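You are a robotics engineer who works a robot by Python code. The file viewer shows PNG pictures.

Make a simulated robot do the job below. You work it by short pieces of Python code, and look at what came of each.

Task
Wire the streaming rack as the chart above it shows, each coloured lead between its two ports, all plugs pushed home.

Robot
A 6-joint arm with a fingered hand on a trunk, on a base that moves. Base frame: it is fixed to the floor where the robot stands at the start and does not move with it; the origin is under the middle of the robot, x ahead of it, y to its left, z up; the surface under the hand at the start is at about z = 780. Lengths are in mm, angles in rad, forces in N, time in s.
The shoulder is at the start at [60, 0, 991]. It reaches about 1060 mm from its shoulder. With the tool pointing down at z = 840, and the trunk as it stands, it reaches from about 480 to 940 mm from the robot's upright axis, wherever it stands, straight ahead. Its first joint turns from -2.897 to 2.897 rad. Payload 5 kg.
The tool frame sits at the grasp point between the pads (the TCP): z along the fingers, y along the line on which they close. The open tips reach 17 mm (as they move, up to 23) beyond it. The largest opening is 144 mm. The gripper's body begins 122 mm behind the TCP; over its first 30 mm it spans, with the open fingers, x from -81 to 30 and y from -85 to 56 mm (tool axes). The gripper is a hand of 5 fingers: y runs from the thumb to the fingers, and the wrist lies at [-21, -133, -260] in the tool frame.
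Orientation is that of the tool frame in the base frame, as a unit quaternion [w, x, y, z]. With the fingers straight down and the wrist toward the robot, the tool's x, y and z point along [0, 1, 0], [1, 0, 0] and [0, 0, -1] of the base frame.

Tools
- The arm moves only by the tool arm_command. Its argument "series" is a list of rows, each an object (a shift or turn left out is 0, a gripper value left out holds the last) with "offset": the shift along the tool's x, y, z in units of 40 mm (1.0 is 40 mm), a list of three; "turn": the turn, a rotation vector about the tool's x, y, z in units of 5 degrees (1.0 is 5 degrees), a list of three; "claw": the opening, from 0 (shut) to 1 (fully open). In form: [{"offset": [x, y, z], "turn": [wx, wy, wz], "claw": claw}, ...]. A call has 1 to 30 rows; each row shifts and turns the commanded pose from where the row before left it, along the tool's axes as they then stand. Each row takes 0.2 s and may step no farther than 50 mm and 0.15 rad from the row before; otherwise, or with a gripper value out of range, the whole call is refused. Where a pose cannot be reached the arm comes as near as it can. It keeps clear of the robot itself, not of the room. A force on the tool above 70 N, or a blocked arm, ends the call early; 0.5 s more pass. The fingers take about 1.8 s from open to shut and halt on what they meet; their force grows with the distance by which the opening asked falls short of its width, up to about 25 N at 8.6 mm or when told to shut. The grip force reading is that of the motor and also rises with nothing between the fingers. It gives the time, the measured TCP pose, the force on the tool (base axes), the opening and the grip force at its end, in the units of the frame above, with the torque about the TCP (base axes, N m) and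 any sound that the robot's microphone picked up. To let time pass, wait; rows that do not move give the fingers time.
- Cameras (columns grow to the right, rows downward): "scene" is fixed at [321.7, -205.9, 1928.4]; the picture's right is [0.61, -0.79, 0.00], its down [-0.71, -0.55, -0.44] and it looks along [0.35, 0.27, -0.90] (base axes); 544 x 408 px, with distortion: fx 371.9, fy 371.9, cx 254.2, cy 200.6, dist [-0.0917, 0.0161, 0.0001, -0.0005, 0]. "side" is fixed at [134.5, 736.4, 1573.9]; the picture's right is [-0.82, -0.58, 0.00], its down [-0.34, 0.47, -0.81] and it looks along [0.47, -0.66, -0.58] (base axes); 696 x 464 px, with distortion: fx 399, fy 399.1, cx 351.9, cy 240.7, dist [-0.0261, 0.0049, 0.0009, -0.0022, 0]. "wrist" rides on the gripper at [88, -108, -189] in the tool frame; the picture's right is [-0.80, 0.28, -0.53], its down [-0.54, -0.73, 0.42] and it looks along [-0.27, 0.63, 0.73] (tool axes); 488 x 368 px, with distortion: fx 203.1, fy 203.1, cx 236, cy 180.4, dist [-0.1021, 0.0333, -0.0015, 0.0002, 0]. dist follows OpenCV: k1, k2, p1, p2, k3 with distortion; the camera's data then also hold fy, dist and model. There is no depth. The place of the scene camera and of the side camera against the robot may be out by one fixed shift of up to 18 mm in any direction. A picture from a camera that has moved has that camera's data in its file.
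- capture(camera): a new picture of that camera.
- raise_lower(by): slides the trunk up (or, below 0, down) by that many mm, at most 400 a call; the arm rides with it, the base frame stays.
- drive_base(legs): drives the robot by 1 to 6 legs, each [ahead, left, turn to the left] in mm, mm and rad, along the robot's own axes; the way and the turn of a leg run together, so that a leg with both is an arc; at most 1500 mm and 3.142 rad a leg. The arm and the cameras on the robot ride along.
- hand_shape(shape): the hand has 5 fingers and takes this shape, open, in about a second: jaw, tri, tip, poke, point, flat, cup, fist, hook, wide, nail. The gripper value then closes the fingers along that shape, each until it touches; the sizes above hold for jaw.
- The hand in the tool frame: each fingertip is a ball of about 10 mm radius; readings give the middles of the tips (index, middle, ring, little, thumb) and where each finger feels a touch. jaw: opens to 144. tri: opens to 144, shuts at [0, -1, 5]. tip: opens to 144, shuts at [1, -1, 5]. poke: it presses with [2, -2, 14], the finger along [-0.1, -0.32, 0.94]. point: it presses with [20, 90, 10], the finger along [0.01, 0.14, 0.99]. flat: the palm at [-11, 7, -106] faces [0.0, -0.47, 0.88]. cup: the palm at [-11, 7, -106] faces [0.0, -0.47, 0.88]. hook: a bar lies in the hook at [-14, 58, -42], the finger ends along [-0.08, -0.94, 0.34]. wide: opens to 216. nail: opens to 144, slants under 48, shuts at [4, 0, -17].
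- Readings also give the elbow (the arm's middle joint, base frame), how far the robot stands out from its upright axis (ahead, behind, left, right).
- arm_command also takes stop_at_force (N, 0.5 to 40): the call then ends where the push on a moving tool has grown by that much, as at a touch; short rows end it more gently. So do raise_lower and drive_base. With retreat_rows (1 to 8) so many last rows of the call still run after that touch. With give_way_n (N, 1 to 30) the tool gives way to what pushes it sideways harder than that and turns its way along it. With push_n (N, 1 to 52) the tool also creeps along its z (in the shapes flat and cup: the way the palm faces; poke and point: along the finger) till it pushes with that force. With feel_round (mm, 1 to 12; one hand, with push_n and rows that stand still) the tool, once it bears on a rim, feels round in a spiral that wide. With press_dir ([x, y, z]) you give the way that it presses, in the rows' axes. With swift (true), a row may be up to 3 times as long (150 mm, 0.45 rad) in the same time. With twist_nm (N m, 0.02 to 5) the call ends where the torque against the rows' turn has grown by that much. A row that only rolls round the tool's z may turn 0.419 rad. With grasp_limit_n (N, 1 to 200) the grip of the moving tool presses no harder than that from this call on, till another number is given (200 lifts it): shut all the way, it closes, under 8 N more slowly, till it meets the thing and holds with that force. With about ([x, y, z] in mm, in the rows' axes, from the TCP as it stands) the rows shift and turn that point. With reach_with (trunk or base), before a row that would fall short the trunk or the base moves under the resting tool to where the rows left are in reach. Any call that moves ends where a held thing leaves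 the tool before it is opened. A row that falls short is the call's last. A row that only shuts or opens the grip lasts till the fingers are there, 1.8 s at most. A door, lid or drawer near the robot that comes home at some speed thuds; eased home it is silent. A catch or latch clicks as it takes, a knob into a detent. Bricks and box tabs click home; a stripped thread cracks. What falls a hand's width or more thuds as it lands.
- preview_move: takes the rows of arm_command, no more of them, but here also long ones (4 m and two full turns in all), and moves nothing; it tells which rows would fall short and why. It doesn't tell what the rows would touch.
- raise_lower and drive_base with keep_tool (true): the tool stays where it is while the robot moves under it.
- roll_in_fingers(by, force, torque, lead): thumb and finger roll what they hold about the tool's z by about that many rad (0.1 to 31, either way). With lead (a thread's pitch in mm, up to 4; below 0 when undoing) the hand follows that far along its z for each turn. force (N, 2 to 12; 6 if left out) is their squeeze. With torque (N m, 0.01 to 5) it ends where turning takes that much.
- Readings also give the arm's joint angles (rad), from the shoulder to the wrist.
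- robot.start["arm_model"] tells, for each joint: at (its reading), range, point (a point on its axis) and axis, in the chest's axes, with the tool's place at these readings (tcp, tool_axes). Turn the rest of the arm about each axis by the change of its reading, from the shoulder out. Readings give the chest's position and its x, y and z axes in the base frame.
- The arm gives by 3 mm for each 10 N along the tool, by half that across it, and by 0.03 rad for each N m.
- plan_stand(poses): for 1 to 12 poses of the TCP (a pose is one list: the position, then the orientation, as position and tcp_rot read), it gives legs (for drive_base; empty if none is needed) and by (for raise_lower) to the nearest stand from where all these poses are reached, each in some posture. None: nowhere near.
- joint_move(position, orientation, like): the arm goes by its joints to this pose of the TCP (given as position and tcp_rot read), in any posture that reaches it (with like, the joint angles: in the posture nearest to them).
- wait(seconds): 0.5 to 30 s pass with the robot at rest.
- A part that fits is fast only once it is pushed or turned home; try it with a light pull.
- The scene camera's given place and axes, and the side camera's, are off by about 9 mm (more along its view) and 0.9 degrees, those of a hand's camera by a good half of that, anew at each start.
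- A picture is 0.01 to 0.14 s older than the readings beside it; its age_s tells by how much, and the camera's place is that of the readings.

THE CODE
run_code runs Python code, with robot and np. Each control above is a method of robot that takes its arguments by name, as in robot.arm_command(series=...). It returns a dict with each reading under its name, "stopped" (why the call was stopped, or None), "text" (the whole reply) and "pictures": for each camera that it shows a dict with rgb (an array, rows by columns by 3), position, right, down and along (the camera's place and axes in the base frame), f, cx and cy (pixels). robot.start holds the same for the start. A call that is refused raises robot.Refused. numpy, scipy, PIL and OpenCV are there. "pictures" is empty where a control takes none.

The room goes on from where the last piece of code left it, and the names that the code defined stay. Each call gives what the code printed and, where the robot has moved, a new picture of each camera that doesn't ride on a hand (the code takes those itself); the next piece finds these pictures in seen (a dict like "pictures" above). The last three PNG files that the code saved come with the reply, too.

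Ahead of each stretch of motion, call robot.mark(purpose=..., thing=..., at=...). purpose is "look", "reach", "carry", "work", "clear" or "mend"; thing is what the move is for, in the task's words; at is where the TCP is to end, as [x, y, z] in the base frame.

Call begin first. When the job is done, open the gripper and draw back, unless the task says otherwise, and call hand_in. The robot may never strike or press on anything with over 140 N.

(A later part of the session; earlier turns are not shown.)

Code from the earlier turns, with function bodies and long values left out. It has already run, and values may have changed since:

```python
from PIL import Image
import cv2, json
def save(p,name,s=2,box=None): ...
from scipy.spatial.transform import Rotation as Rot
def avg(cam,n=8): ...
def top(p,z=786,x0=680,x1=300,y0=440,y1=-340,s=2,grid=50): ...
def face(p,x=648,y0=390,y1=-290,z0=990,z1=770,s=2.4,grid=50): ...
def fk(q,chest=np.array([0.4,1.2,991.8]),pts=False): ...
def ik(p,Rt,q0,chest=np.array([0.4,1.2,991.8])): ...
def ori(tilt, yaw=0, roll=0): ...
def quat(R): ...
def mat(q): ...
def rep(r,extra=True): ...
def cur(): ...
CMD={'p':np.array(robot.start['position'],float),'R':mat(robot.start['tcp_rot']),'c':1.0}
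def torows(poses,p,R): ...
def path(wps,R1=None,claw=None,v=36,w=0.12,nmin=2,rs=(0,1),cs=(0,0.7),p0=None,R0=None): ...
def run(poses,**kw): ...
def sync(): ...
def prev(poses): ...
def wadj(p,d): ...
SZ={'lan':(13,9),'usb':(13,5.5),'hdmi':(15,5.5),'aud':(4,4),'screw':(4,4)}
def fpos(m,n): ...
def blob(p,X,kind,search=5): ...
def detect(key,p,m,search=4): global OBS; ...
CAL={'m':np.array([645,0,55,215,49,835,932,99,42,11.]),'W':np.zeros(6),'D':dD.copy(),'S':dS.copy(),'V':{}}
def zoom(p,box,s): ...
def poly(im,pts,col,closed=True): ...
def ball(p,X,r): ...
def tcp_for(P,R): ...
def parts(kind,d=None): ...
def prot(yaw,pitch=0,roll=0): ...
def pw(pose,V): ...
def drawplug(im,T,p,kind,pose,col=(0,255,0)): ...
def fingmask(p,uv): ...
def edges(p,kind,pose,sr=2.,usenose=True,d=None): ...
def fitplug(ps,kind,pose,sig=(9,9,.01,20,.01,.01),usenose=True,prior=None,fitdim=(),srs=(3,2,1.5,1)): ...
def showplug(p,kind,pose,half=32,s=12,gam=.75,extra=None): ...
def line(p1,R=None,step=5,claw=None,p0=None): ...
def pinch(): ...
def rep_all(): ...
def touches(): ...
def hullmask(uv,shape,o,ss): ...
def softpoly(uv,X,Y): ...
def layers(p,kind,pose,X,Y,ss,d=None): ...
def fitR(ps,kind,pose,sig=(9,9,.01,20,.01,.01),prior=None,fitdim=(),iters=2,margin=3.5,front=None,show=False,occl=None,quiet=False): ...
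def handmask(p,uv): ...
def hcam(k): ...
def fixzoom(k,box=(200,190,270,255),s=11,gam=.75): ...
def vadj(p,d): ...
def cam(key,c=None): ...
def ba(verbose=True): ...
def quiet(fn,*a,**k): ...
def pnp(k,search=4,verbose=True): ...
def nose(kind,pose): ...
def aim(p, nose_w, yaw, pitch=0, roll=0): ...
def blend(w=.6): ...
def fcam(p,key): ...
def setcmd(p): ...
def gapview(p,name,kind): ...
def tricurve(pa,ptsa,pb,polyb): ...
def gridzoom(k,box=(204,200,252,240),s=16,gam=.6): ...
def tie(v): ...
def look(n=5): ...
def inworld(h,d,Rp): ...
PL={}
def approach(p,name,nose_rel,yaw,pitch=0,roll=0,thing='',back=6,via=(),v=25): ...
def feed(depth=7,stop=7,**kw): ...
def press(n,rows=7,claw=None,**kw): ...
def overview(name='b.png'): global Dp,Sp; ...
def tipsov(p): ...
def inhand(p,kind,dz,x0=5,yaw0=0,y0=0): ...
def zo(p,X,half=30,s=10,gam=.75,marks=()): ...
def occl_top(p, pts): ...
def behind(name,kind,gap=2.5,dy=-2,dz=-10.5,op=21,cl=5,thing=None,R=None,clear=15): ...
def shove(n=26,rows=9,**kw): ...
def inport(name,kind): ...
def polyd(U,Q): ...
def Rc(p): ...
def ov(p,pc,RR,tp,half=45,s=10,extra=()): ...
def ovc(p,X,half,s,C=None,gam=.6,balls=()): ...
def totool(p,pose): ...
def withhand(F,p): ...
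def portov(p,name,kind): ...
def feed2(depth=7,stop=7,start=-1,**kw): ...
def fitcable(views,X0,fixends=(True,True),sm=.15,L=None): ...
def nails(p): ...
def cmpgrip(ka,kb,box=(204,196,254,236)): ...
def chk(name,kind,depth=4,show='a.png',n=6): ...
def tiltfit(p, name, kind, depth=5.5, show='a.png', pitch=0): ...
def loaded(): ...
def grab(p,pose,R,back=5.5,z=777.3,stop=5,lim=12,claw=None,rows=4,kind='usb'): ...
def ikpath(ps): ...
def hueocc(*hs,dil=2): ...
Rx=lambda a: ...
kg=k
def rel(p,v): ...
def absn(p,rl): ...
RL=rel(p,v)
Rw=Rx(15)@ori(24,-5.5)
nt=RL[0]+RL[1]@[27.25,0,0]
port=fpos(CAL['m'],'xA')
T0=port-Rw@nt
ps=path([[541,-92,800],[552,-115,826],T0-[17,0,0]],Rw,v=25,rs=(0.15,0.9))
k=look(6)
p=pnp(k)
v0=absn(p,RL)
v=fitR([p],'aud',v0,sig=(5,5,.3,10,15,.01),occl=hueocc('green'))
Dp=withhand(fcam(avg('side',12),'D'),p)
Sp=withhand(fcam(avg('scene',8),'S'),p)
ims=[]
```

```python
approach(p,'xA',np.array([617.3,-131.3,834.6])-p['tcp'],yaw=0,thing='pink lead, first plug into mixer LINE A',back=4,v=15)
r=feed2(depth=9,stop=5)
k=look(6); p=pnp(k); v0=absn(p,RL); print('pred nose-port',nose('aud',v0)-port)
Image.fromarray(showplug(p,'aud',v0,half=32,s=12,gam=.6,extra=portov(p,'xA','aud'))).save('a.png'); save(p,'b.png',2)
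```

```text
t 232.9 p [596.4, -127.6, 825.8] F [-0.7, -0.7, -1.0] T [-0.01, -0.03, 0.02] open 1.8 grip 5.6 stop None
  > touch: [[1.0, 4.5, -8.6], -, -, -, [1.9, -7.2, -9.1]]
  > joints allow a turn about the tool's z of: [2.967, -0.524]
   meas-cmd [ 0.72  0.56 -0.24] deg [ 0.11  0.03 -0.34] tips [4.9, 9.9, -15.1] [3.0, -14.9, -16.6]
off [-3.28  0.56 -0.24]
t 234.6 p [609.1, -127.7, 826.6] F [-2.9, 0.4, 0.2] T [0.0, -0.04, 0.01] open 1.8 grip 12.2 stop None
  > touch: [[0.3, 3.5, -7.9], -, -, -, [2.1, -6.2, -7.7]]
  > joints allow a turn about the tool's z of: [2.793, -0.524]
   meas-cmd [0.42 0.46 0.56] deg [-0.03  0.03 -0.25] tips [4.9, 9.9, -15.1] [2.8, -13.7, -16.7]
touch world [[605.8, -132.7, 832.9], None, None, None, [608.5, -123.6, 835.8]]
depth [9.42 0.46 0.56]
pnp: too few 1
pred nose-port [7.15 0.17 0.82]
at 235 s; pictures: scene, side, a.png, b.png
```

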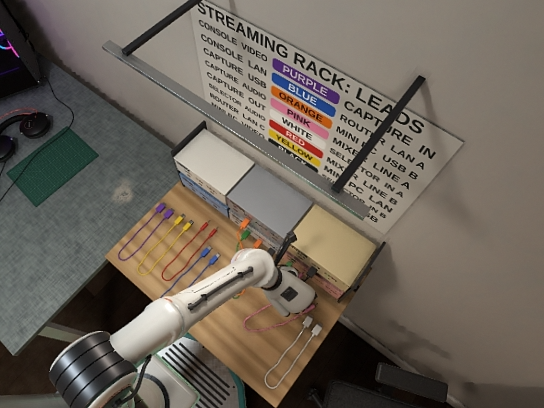

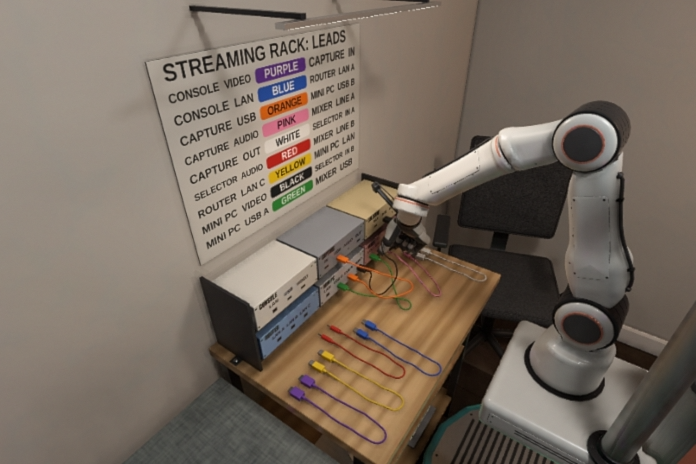

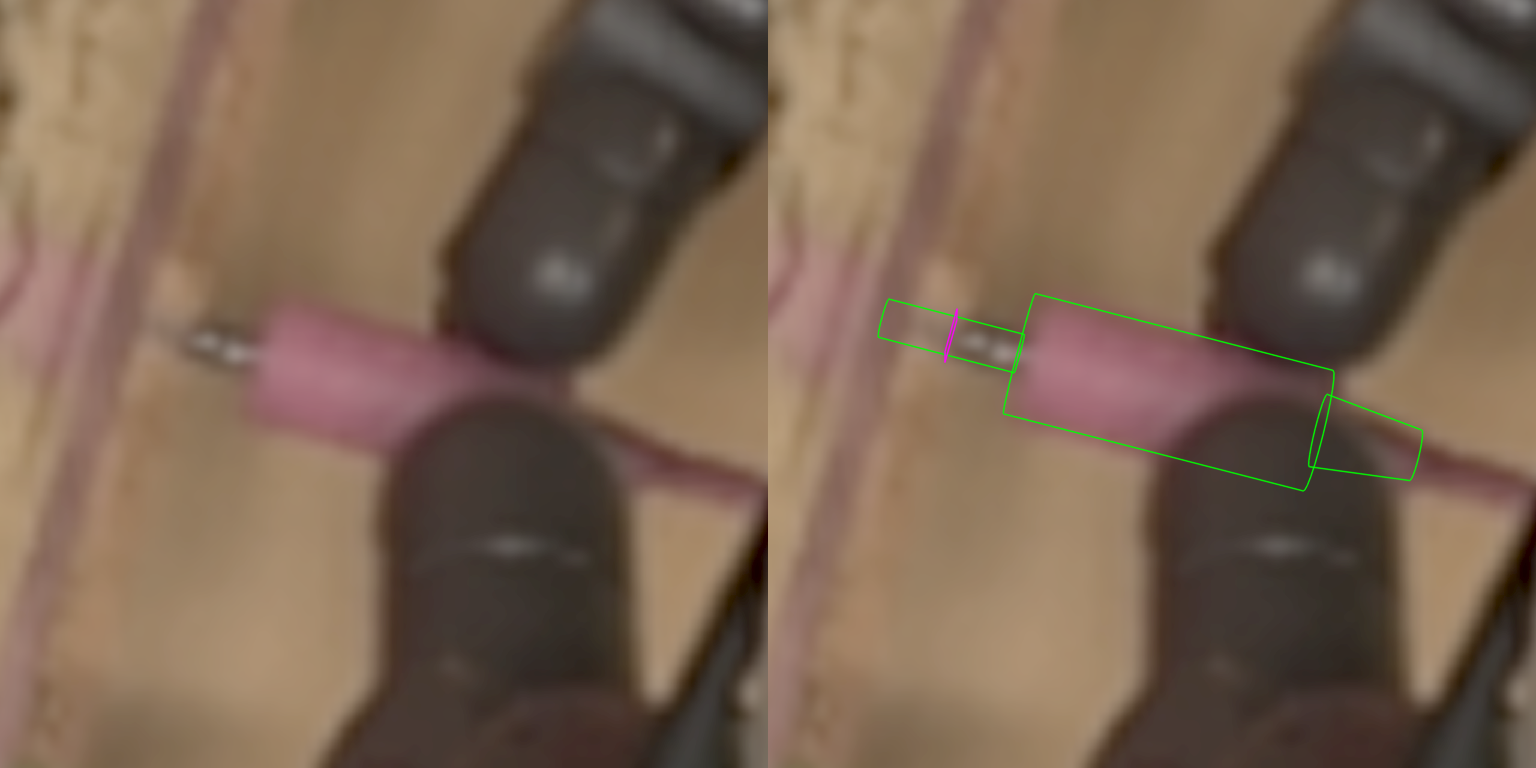

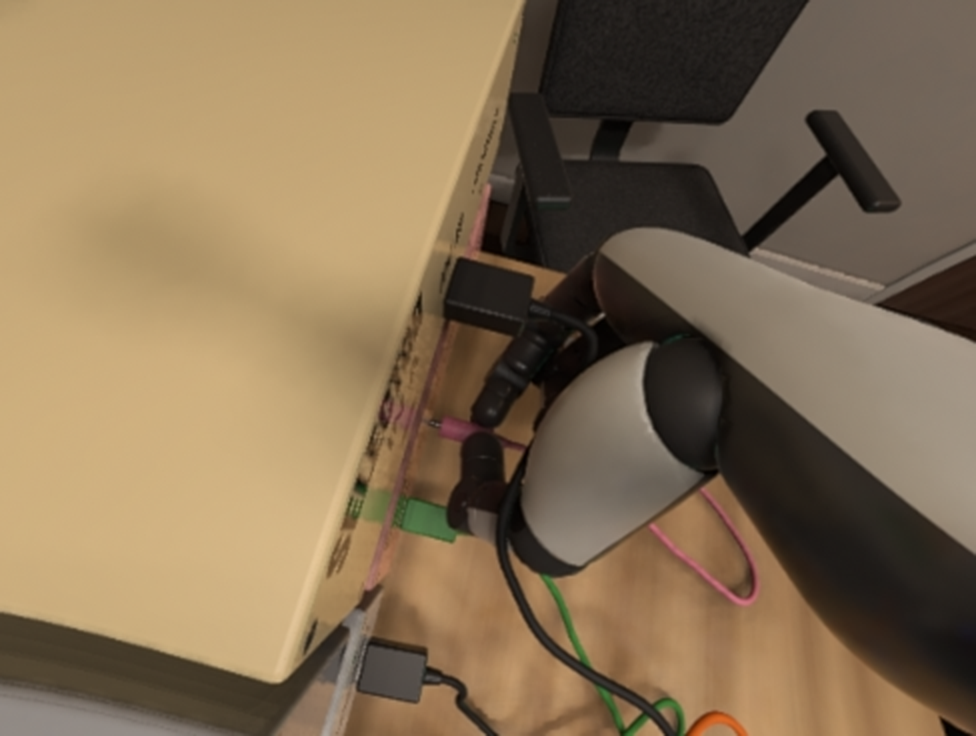

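```python
r=press(12,8,grasp_limit_n=16)
k=look(6); p=pnp(k); v0=absn(p,RL); print('pred nose-port',nose('aud',v0)-port)
Image.fromarray(showplug(p,'aud',v0,half=32,s=12,gam=.6,extra=portov(p,'xA','aud'))).save('a.png'); save(p,'b.png',2)
```

```text
t 236.6 p [614.6, -127.5, 826.6] F [-10.4, 0.2, -0.8] T [0.01, -0.12, 0.01] open 0.9 grip 16.0 stop None
  > mean force: [-7.42, -0.08, 0.0]
  > touch: [[4.3, 4.3, -7.9], -, -, -, [3.1, -5.4, -9.1]]
  > joints allow a turn about the tool's z of: [2.793, -0.524]
   meas-cmd [5.5 0.2 0. ] deg [ 0.13  0.   -0.09] tips [6.1, 11.2, -14.6] [-0.4, -12.7, -17.5]
touch world [[614.8, -134.0, 834.1], None, None, None, [614.3, -124.7, 837.3]]
depth [14.92  0.66  0.56]
pnp: too few 1
pred nose-port [14.22 -0.46  0.24]
at 237 s; pictures: scene, side, a.png, b.png
```

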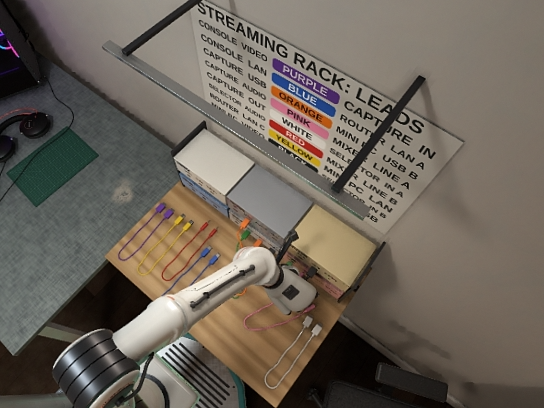

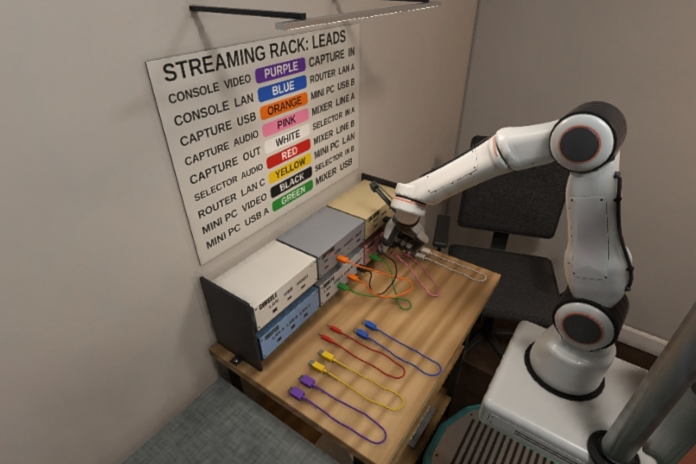

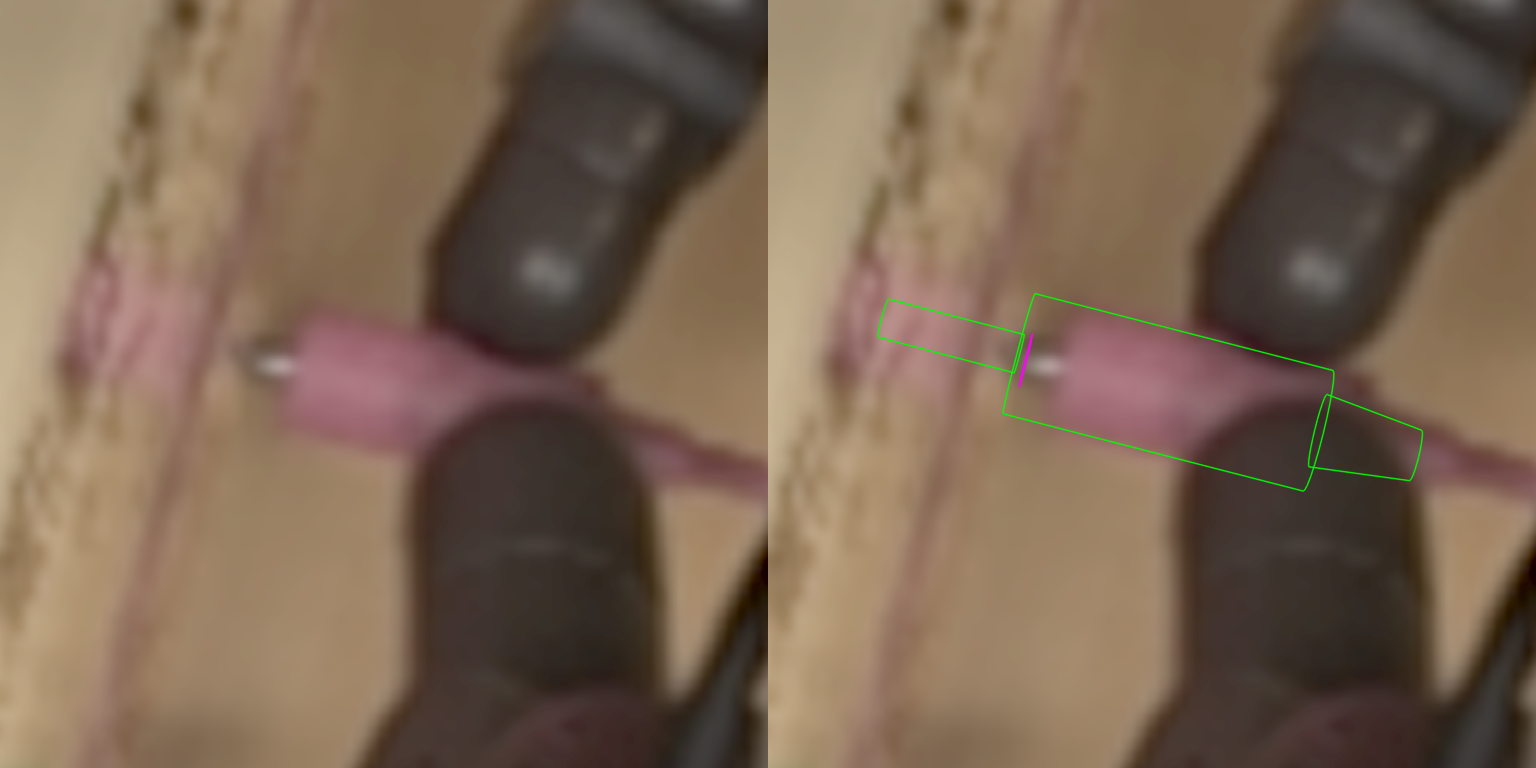

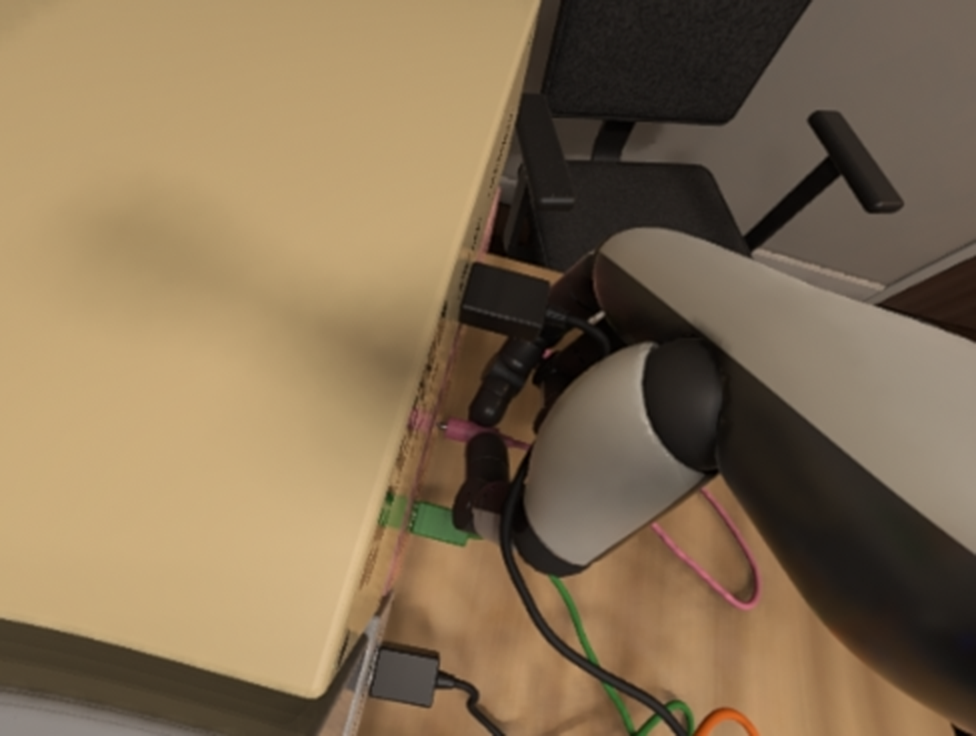

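```python
r=press(16,6,grasp_limit_n=18)
k=look(6); p=pnp(k); v0=absn(p,RL); print('pred nose-port',nose('aud',v0)-port)
Image.fromarray(showplug(p,'aud',v0,half=32,s=12,gam=.6,extra=portov(p,'xA','aud'))).save('a.png')
```

```text
t 238.3 p [621.6, -127.5, 826.1] F [-8.9, 0.4, 0.1] T [0.0, -0.11, 0.04] open 0.9 grip 17.8 stop None
  > mean force: [-8.12, 0.47, 0.18]
  > touch: [[-1.2, 4.3, -7.2], -, -, -, [-0.8, -5.4, -8.0]]
  > joints allow a turn about the tool's z of: [2.793, -0.524]
  > heard: snap
   meas-cmd [ 7.   0.  -0.5] deg [-0.03 -0.12  0.1 ] tips [4.9, 11.3, -14.1] [-0.2, -13.8, -18.4]
touch world [[617.1, -132.8, 831.0], None, None, None, [618.2, -123.7, 834.3]]
depth [21.92  0.66  0.06]
pnp: too few 0
pred nose-port [21.95  0.63  1.21]
at 238 s; pictures: scene, side, a.png
```

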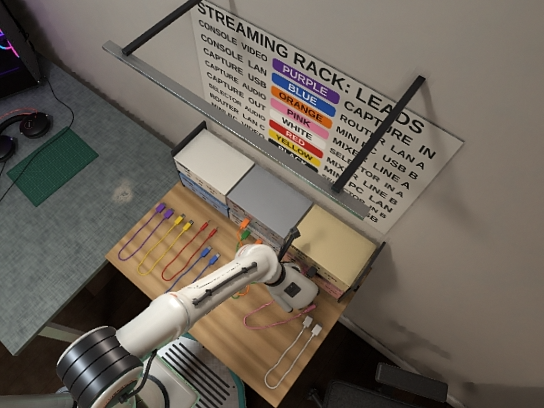

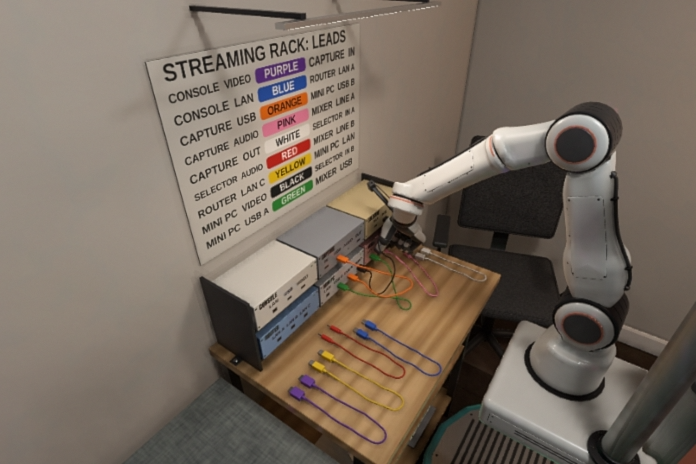

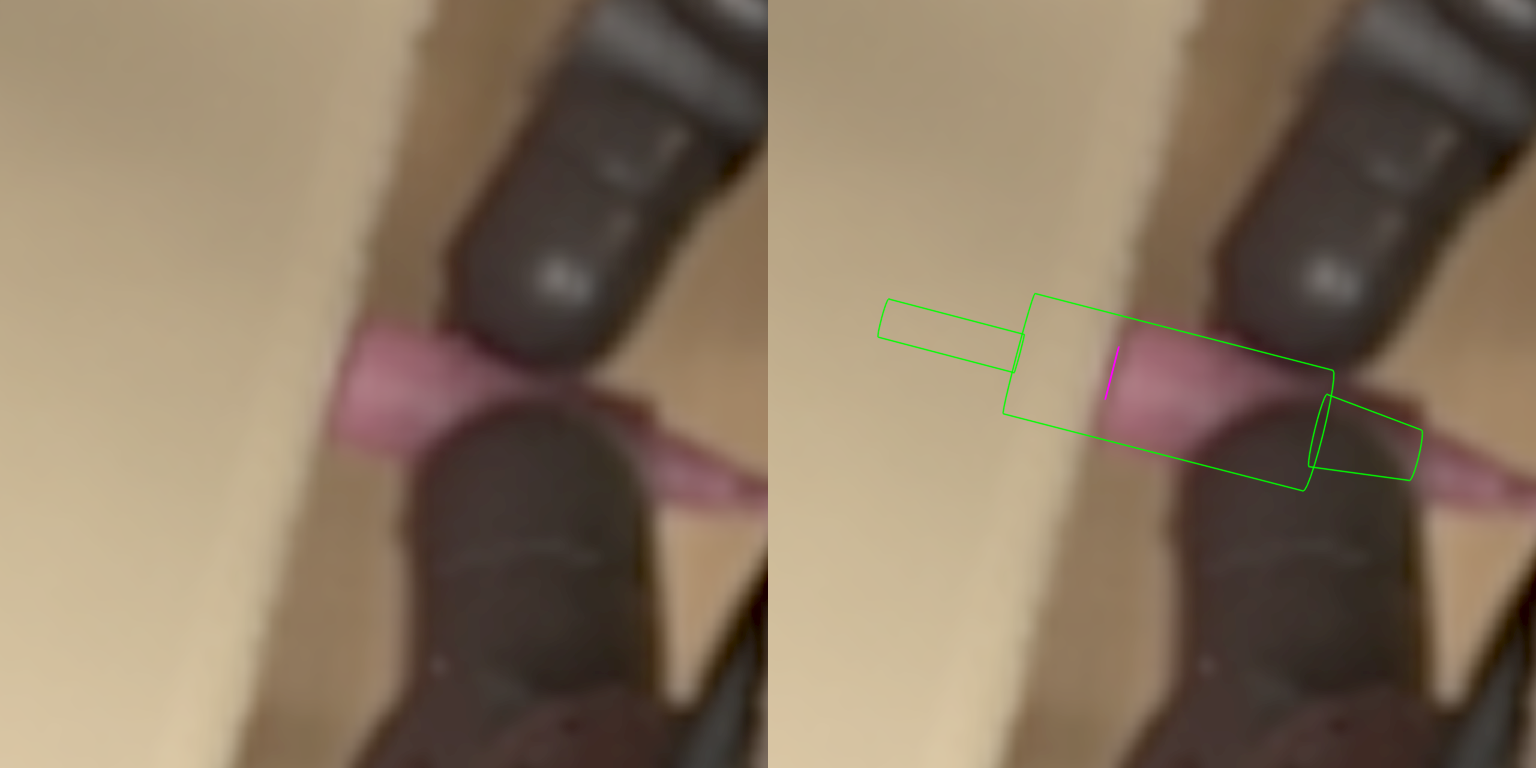

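```python
loaded(); P=CMD['p'].copy(); R=CMD['R'].copy(); print(P)
robot.mark(purpose='clear',thing='pink lead, first plug',at=[585.,-160.,846.])
ps=[(P,R,8/140),(P+[-1,0,0],R,14/140),(P+[-4,0,3],R,18/140)]
CMD['c']=18/140
ps+=path([P+[-14,0,13],P+[-28,-12,21],[580,-175,846]],ori(26,-3),claw=20/140,v=25,p0=P+[-4,0,3],R0=R,rs=(0.25,1))
r=run(ps); touches()
k=look(6); p=pnp(k); save(p,'a.png',3); overview()
```

```text
[ 624.54 -127.62  826.08]
t 240.8 p [582.0, -173.5, 847.8] F [0.1, -0.6, -0.2] T [-0.02, 0.0, -0.02] open 21.0 grip 0.0 stop None
  > joints allow a turn about the tool's z of: [2.793, -0.873]
   meas-cmd [2.  1.5 1.8] deg [ 0.17 -0.13  0.22] tips [4.5, 19.9, -16.0] [2.7, -22.6, -17.6]
pnp 95 9 d [-1.94 -0.48  0.28] sd [0.11 0.07 0.09] rms 0.19 true tcp [ 580.76 -174.63  846.8 ] cmd [ 580. -175.  846.]
at 241 s; pictures: scene, side, a.png, b.png
```

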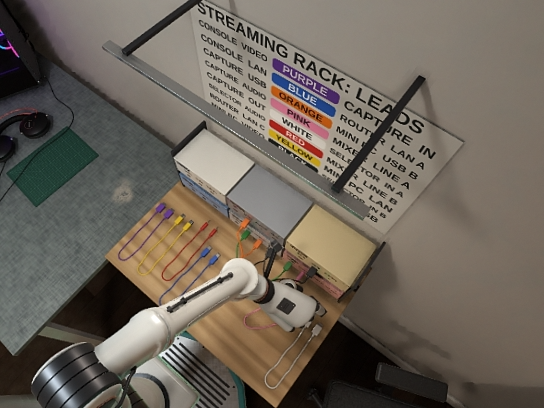

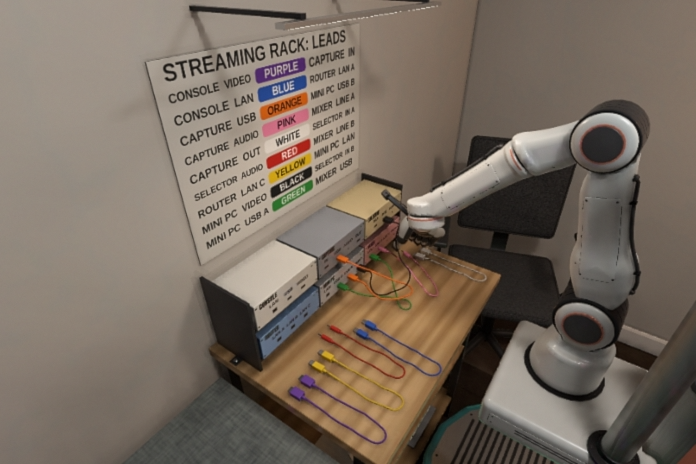

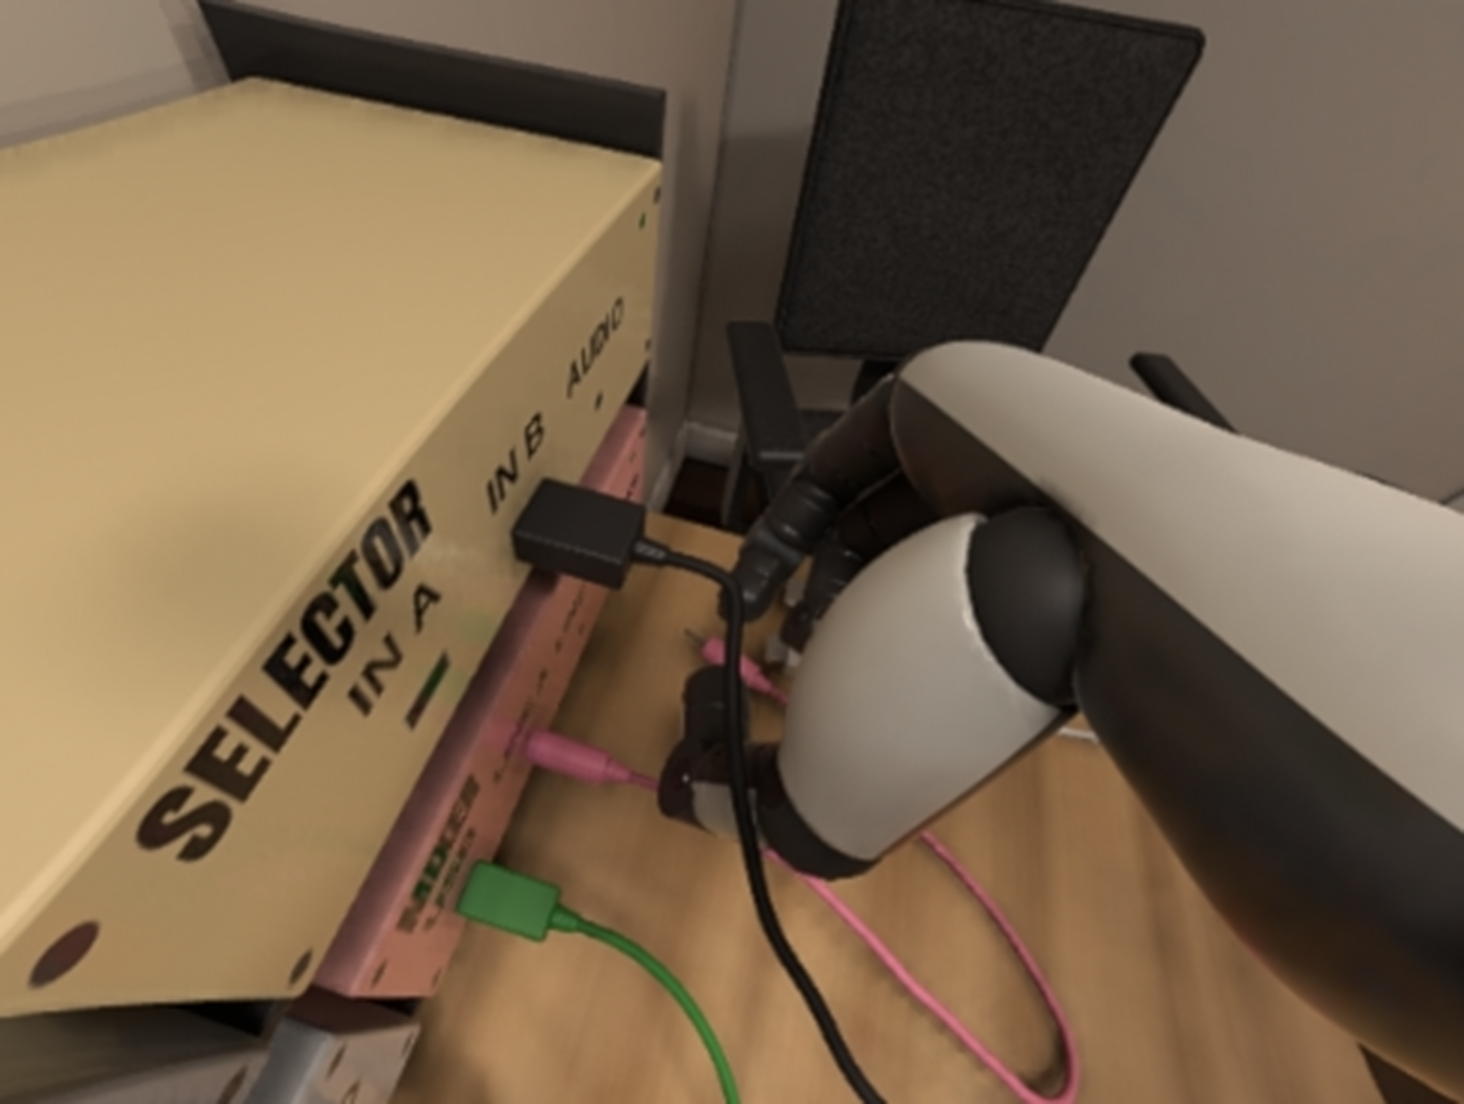

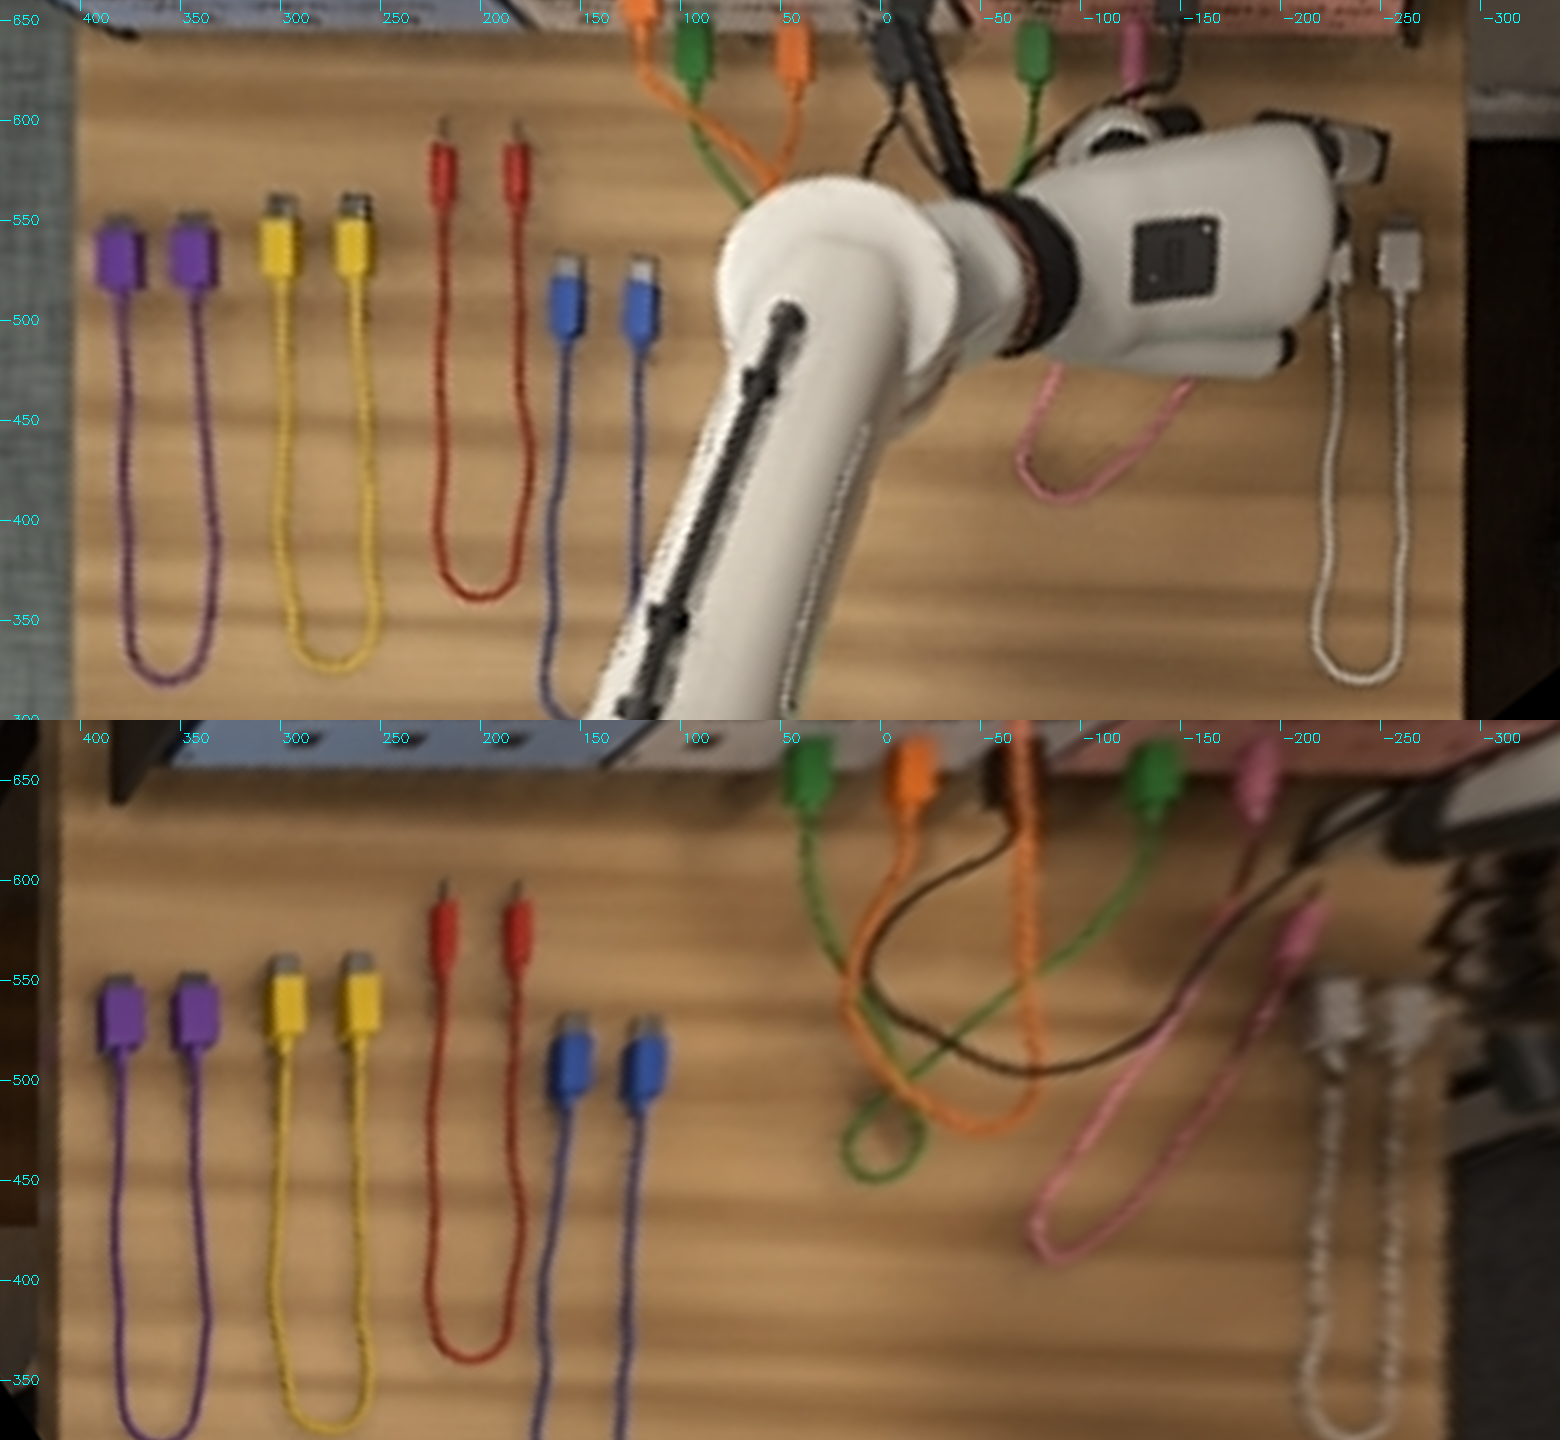

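```python
g1=gapview(p,'xA','aud')
v=fitR([p],'aud',[573,-209,785.8,-24,0,0],occl=hueocc('black'))
PL['thing']='pink lead, second plug'
setcmd(p); R=ori(27,-5)
ax=prot(v[3])[:,0]; G=np.r_[(v[:3]-5*ax)[:2],796.]
robot.mark(purpose='reach',thing=PL['thing'],at=[float(x) for x in G])
r=run(path([[573,G[1]+4,832],G+[0,-1,0]],R,claw=20/140,v=28)); touches()
k=look(6); p=pnp(k)
v=fitR([p],'aud',v,occl=hueocc('black'))
Image.fromarray(showplug(p,'aud',v,half=40,s=10)).save('a.png'); Image.fromarray(g1).save('c.png'); print(nails(p))
```

```text
aud pose [ 572.05 -209.45  785.8   -20.62   -0.      0.  ] sd [0.13 0.1  0.01 0.3  0.01 0.01] rms 1.21 {}
t 242.1 p [568.8, -209.7, 795.2] F [-0.5, 0.6, 0.9] T [0.0, -0.02, 0.01] open 21.0 grip 0.0 stop None
  > joints allow a turn about the tool's z of: [2.967, -0.524]
   meas-cmd [ 1.43 -1.01 -0.8 ] deg [-0.15  0.16 -0.22] tips [4.5, 19.9, -16.0] [2.7, -22.6, -17.6]
pnp 96 3 d [-1.65 -0.26  0.01] sd [0.14 0.15 0.11] rms 0.10 true tcp [ 566.52 -209.21  796.07] cmd [ 567.37 -208.69  796.  ]
aud pose [ 572.39 -209.34  785.8   -20.31   -0.      0.  ] sd [0.1  0.11 0.01 0.64 0.01 0.01] rms 0.78 {}
[array([ 566.18, -222.1 ,  804.41]), array([ 566.85, -194.54,  804.  ])]
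at 242 s; pictures: scene, side, a.png, c.png
```

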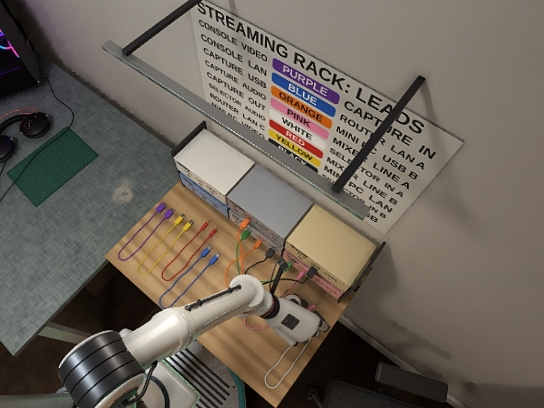

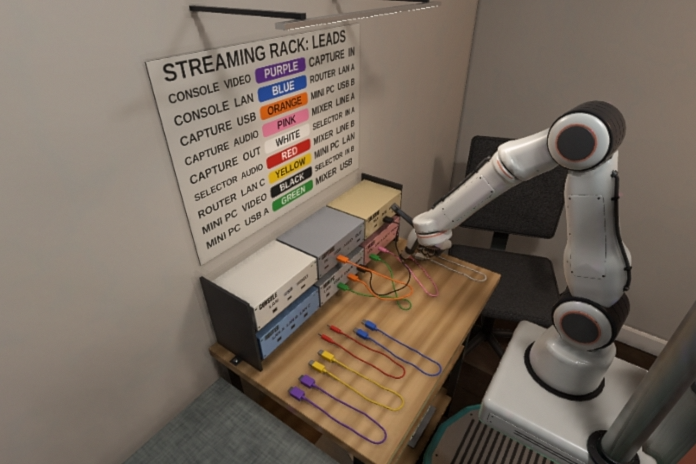

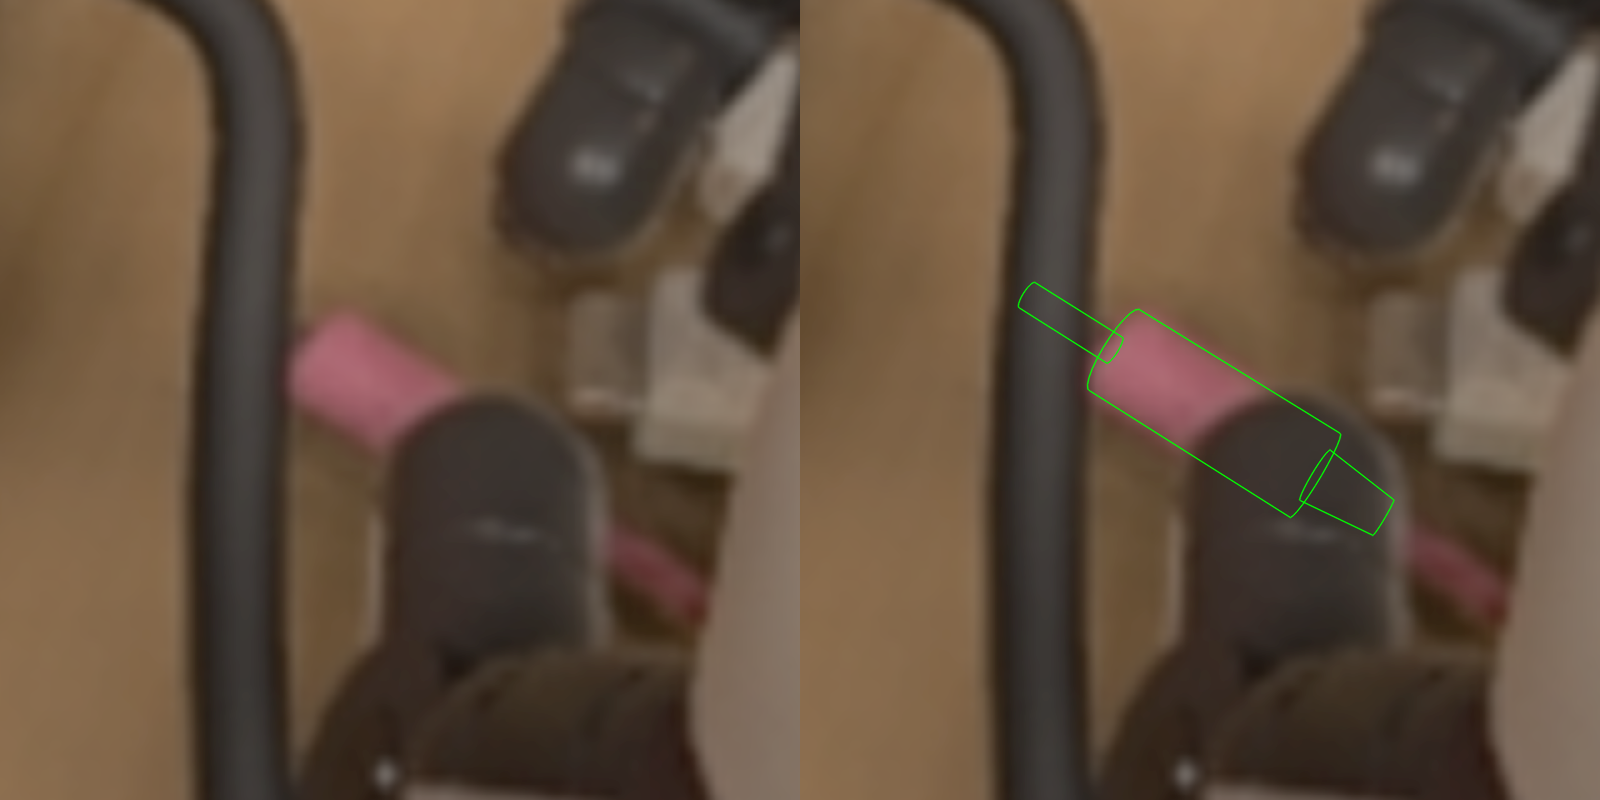

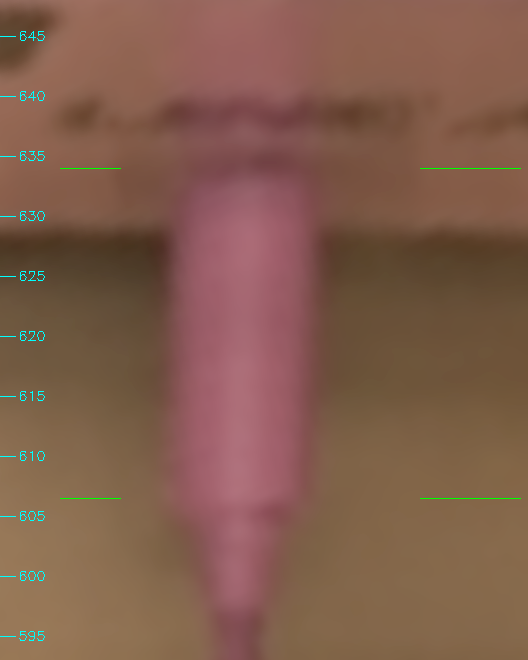

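```python
R=ori(27,-7)
out=grab(p,v,R,back=6,z=777.6,stop=5,lim=12,claw=17/140,kind='aud')
if out:
    k,p,v=out; print(nails(p)); save(p,'c.png',2)
    v=fitR([p],'aud',v,occl=hueocc('black')); print(v[:3]-p['tcp'], nose('aud',v)-p['tcp'])
    Image.fromarray(showplug(p,'aud',v,half=32,s=12)).save('a.png')
```

```text
t 243.8 p [568.0, -207.8, 778.0] F [0.8, -0.1, 1.6] T [-0.05, 0.06, 0.03] open 17.2 grip 0.1 stop None
  > touch: [[-5.2, 22.8, -12.9], -, -, -, -]
  > joints allow a turn about the tool's z of: [3.142, -0.349]
   meas-cmd [1.38 0.64 0.4 ] deg [-0.04 -0.12  0.27] tips [4.0, 18.9, -16.1] [2.9, -19.9, -16.7]
touch world [[554.9, -229.2, 787.1], None, None, None, None]
t 245.7 p [567.1, -207.9, 777.3] F [1.0, 0.3, 0.3] T [0.0, -0.01, -0.04] open 6.1 grip 5.1 stop None
  > mean force: [0.11, 0.03, 0.91]
  > touch: [[1.6, 5.0, -8.7], -, -, -, [-1.6, -6.2, -9.4]]
  > joints allow a turn about the tool's z of: [3.142, -0.349]
   meas-cmd [ 0.48  0.54 -0.3 ] deg [ 0.1  -0.13  0.18] tips [5.2, 11.5, -16.1] [2.7, -15.0, -17.2]
touch world [[564.0, -212.6, 785.8], None, None, None, [562.2, -201.1, 784.9]]
pnp 97 3 d [-0.67  1.05  0.84] sd [0.14 0.19 0.14] rms 0.04 true tcp [ 566.8  -208.56  777.66] cmd [ 566.62 -208.44  777.6 ]
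aud pose [ 568.2  -208.18  785.8   -16.59   -0.      0.  ] sd [0.09 0.09 0.01 0.34 0.01 0.01] rms 1.81 {}
centre-tcp [1.4  0.38 8.14]
[array([ 567.66, -213.2 ,  786.34]), array([ 566.75, -201.51,  785.3 ])]
aud pose [ 571.74 -209.17  785.8   -10.91   -0.      0.  ] sd [0.16 0.11 0.01 0.53 0.01 0.01] rms 0.87 {}
[ 4.94 -0.6   8.14] [31.7  -5.76  8.14]
at 246 s; pictures: scene, side, c.png, a.png
```

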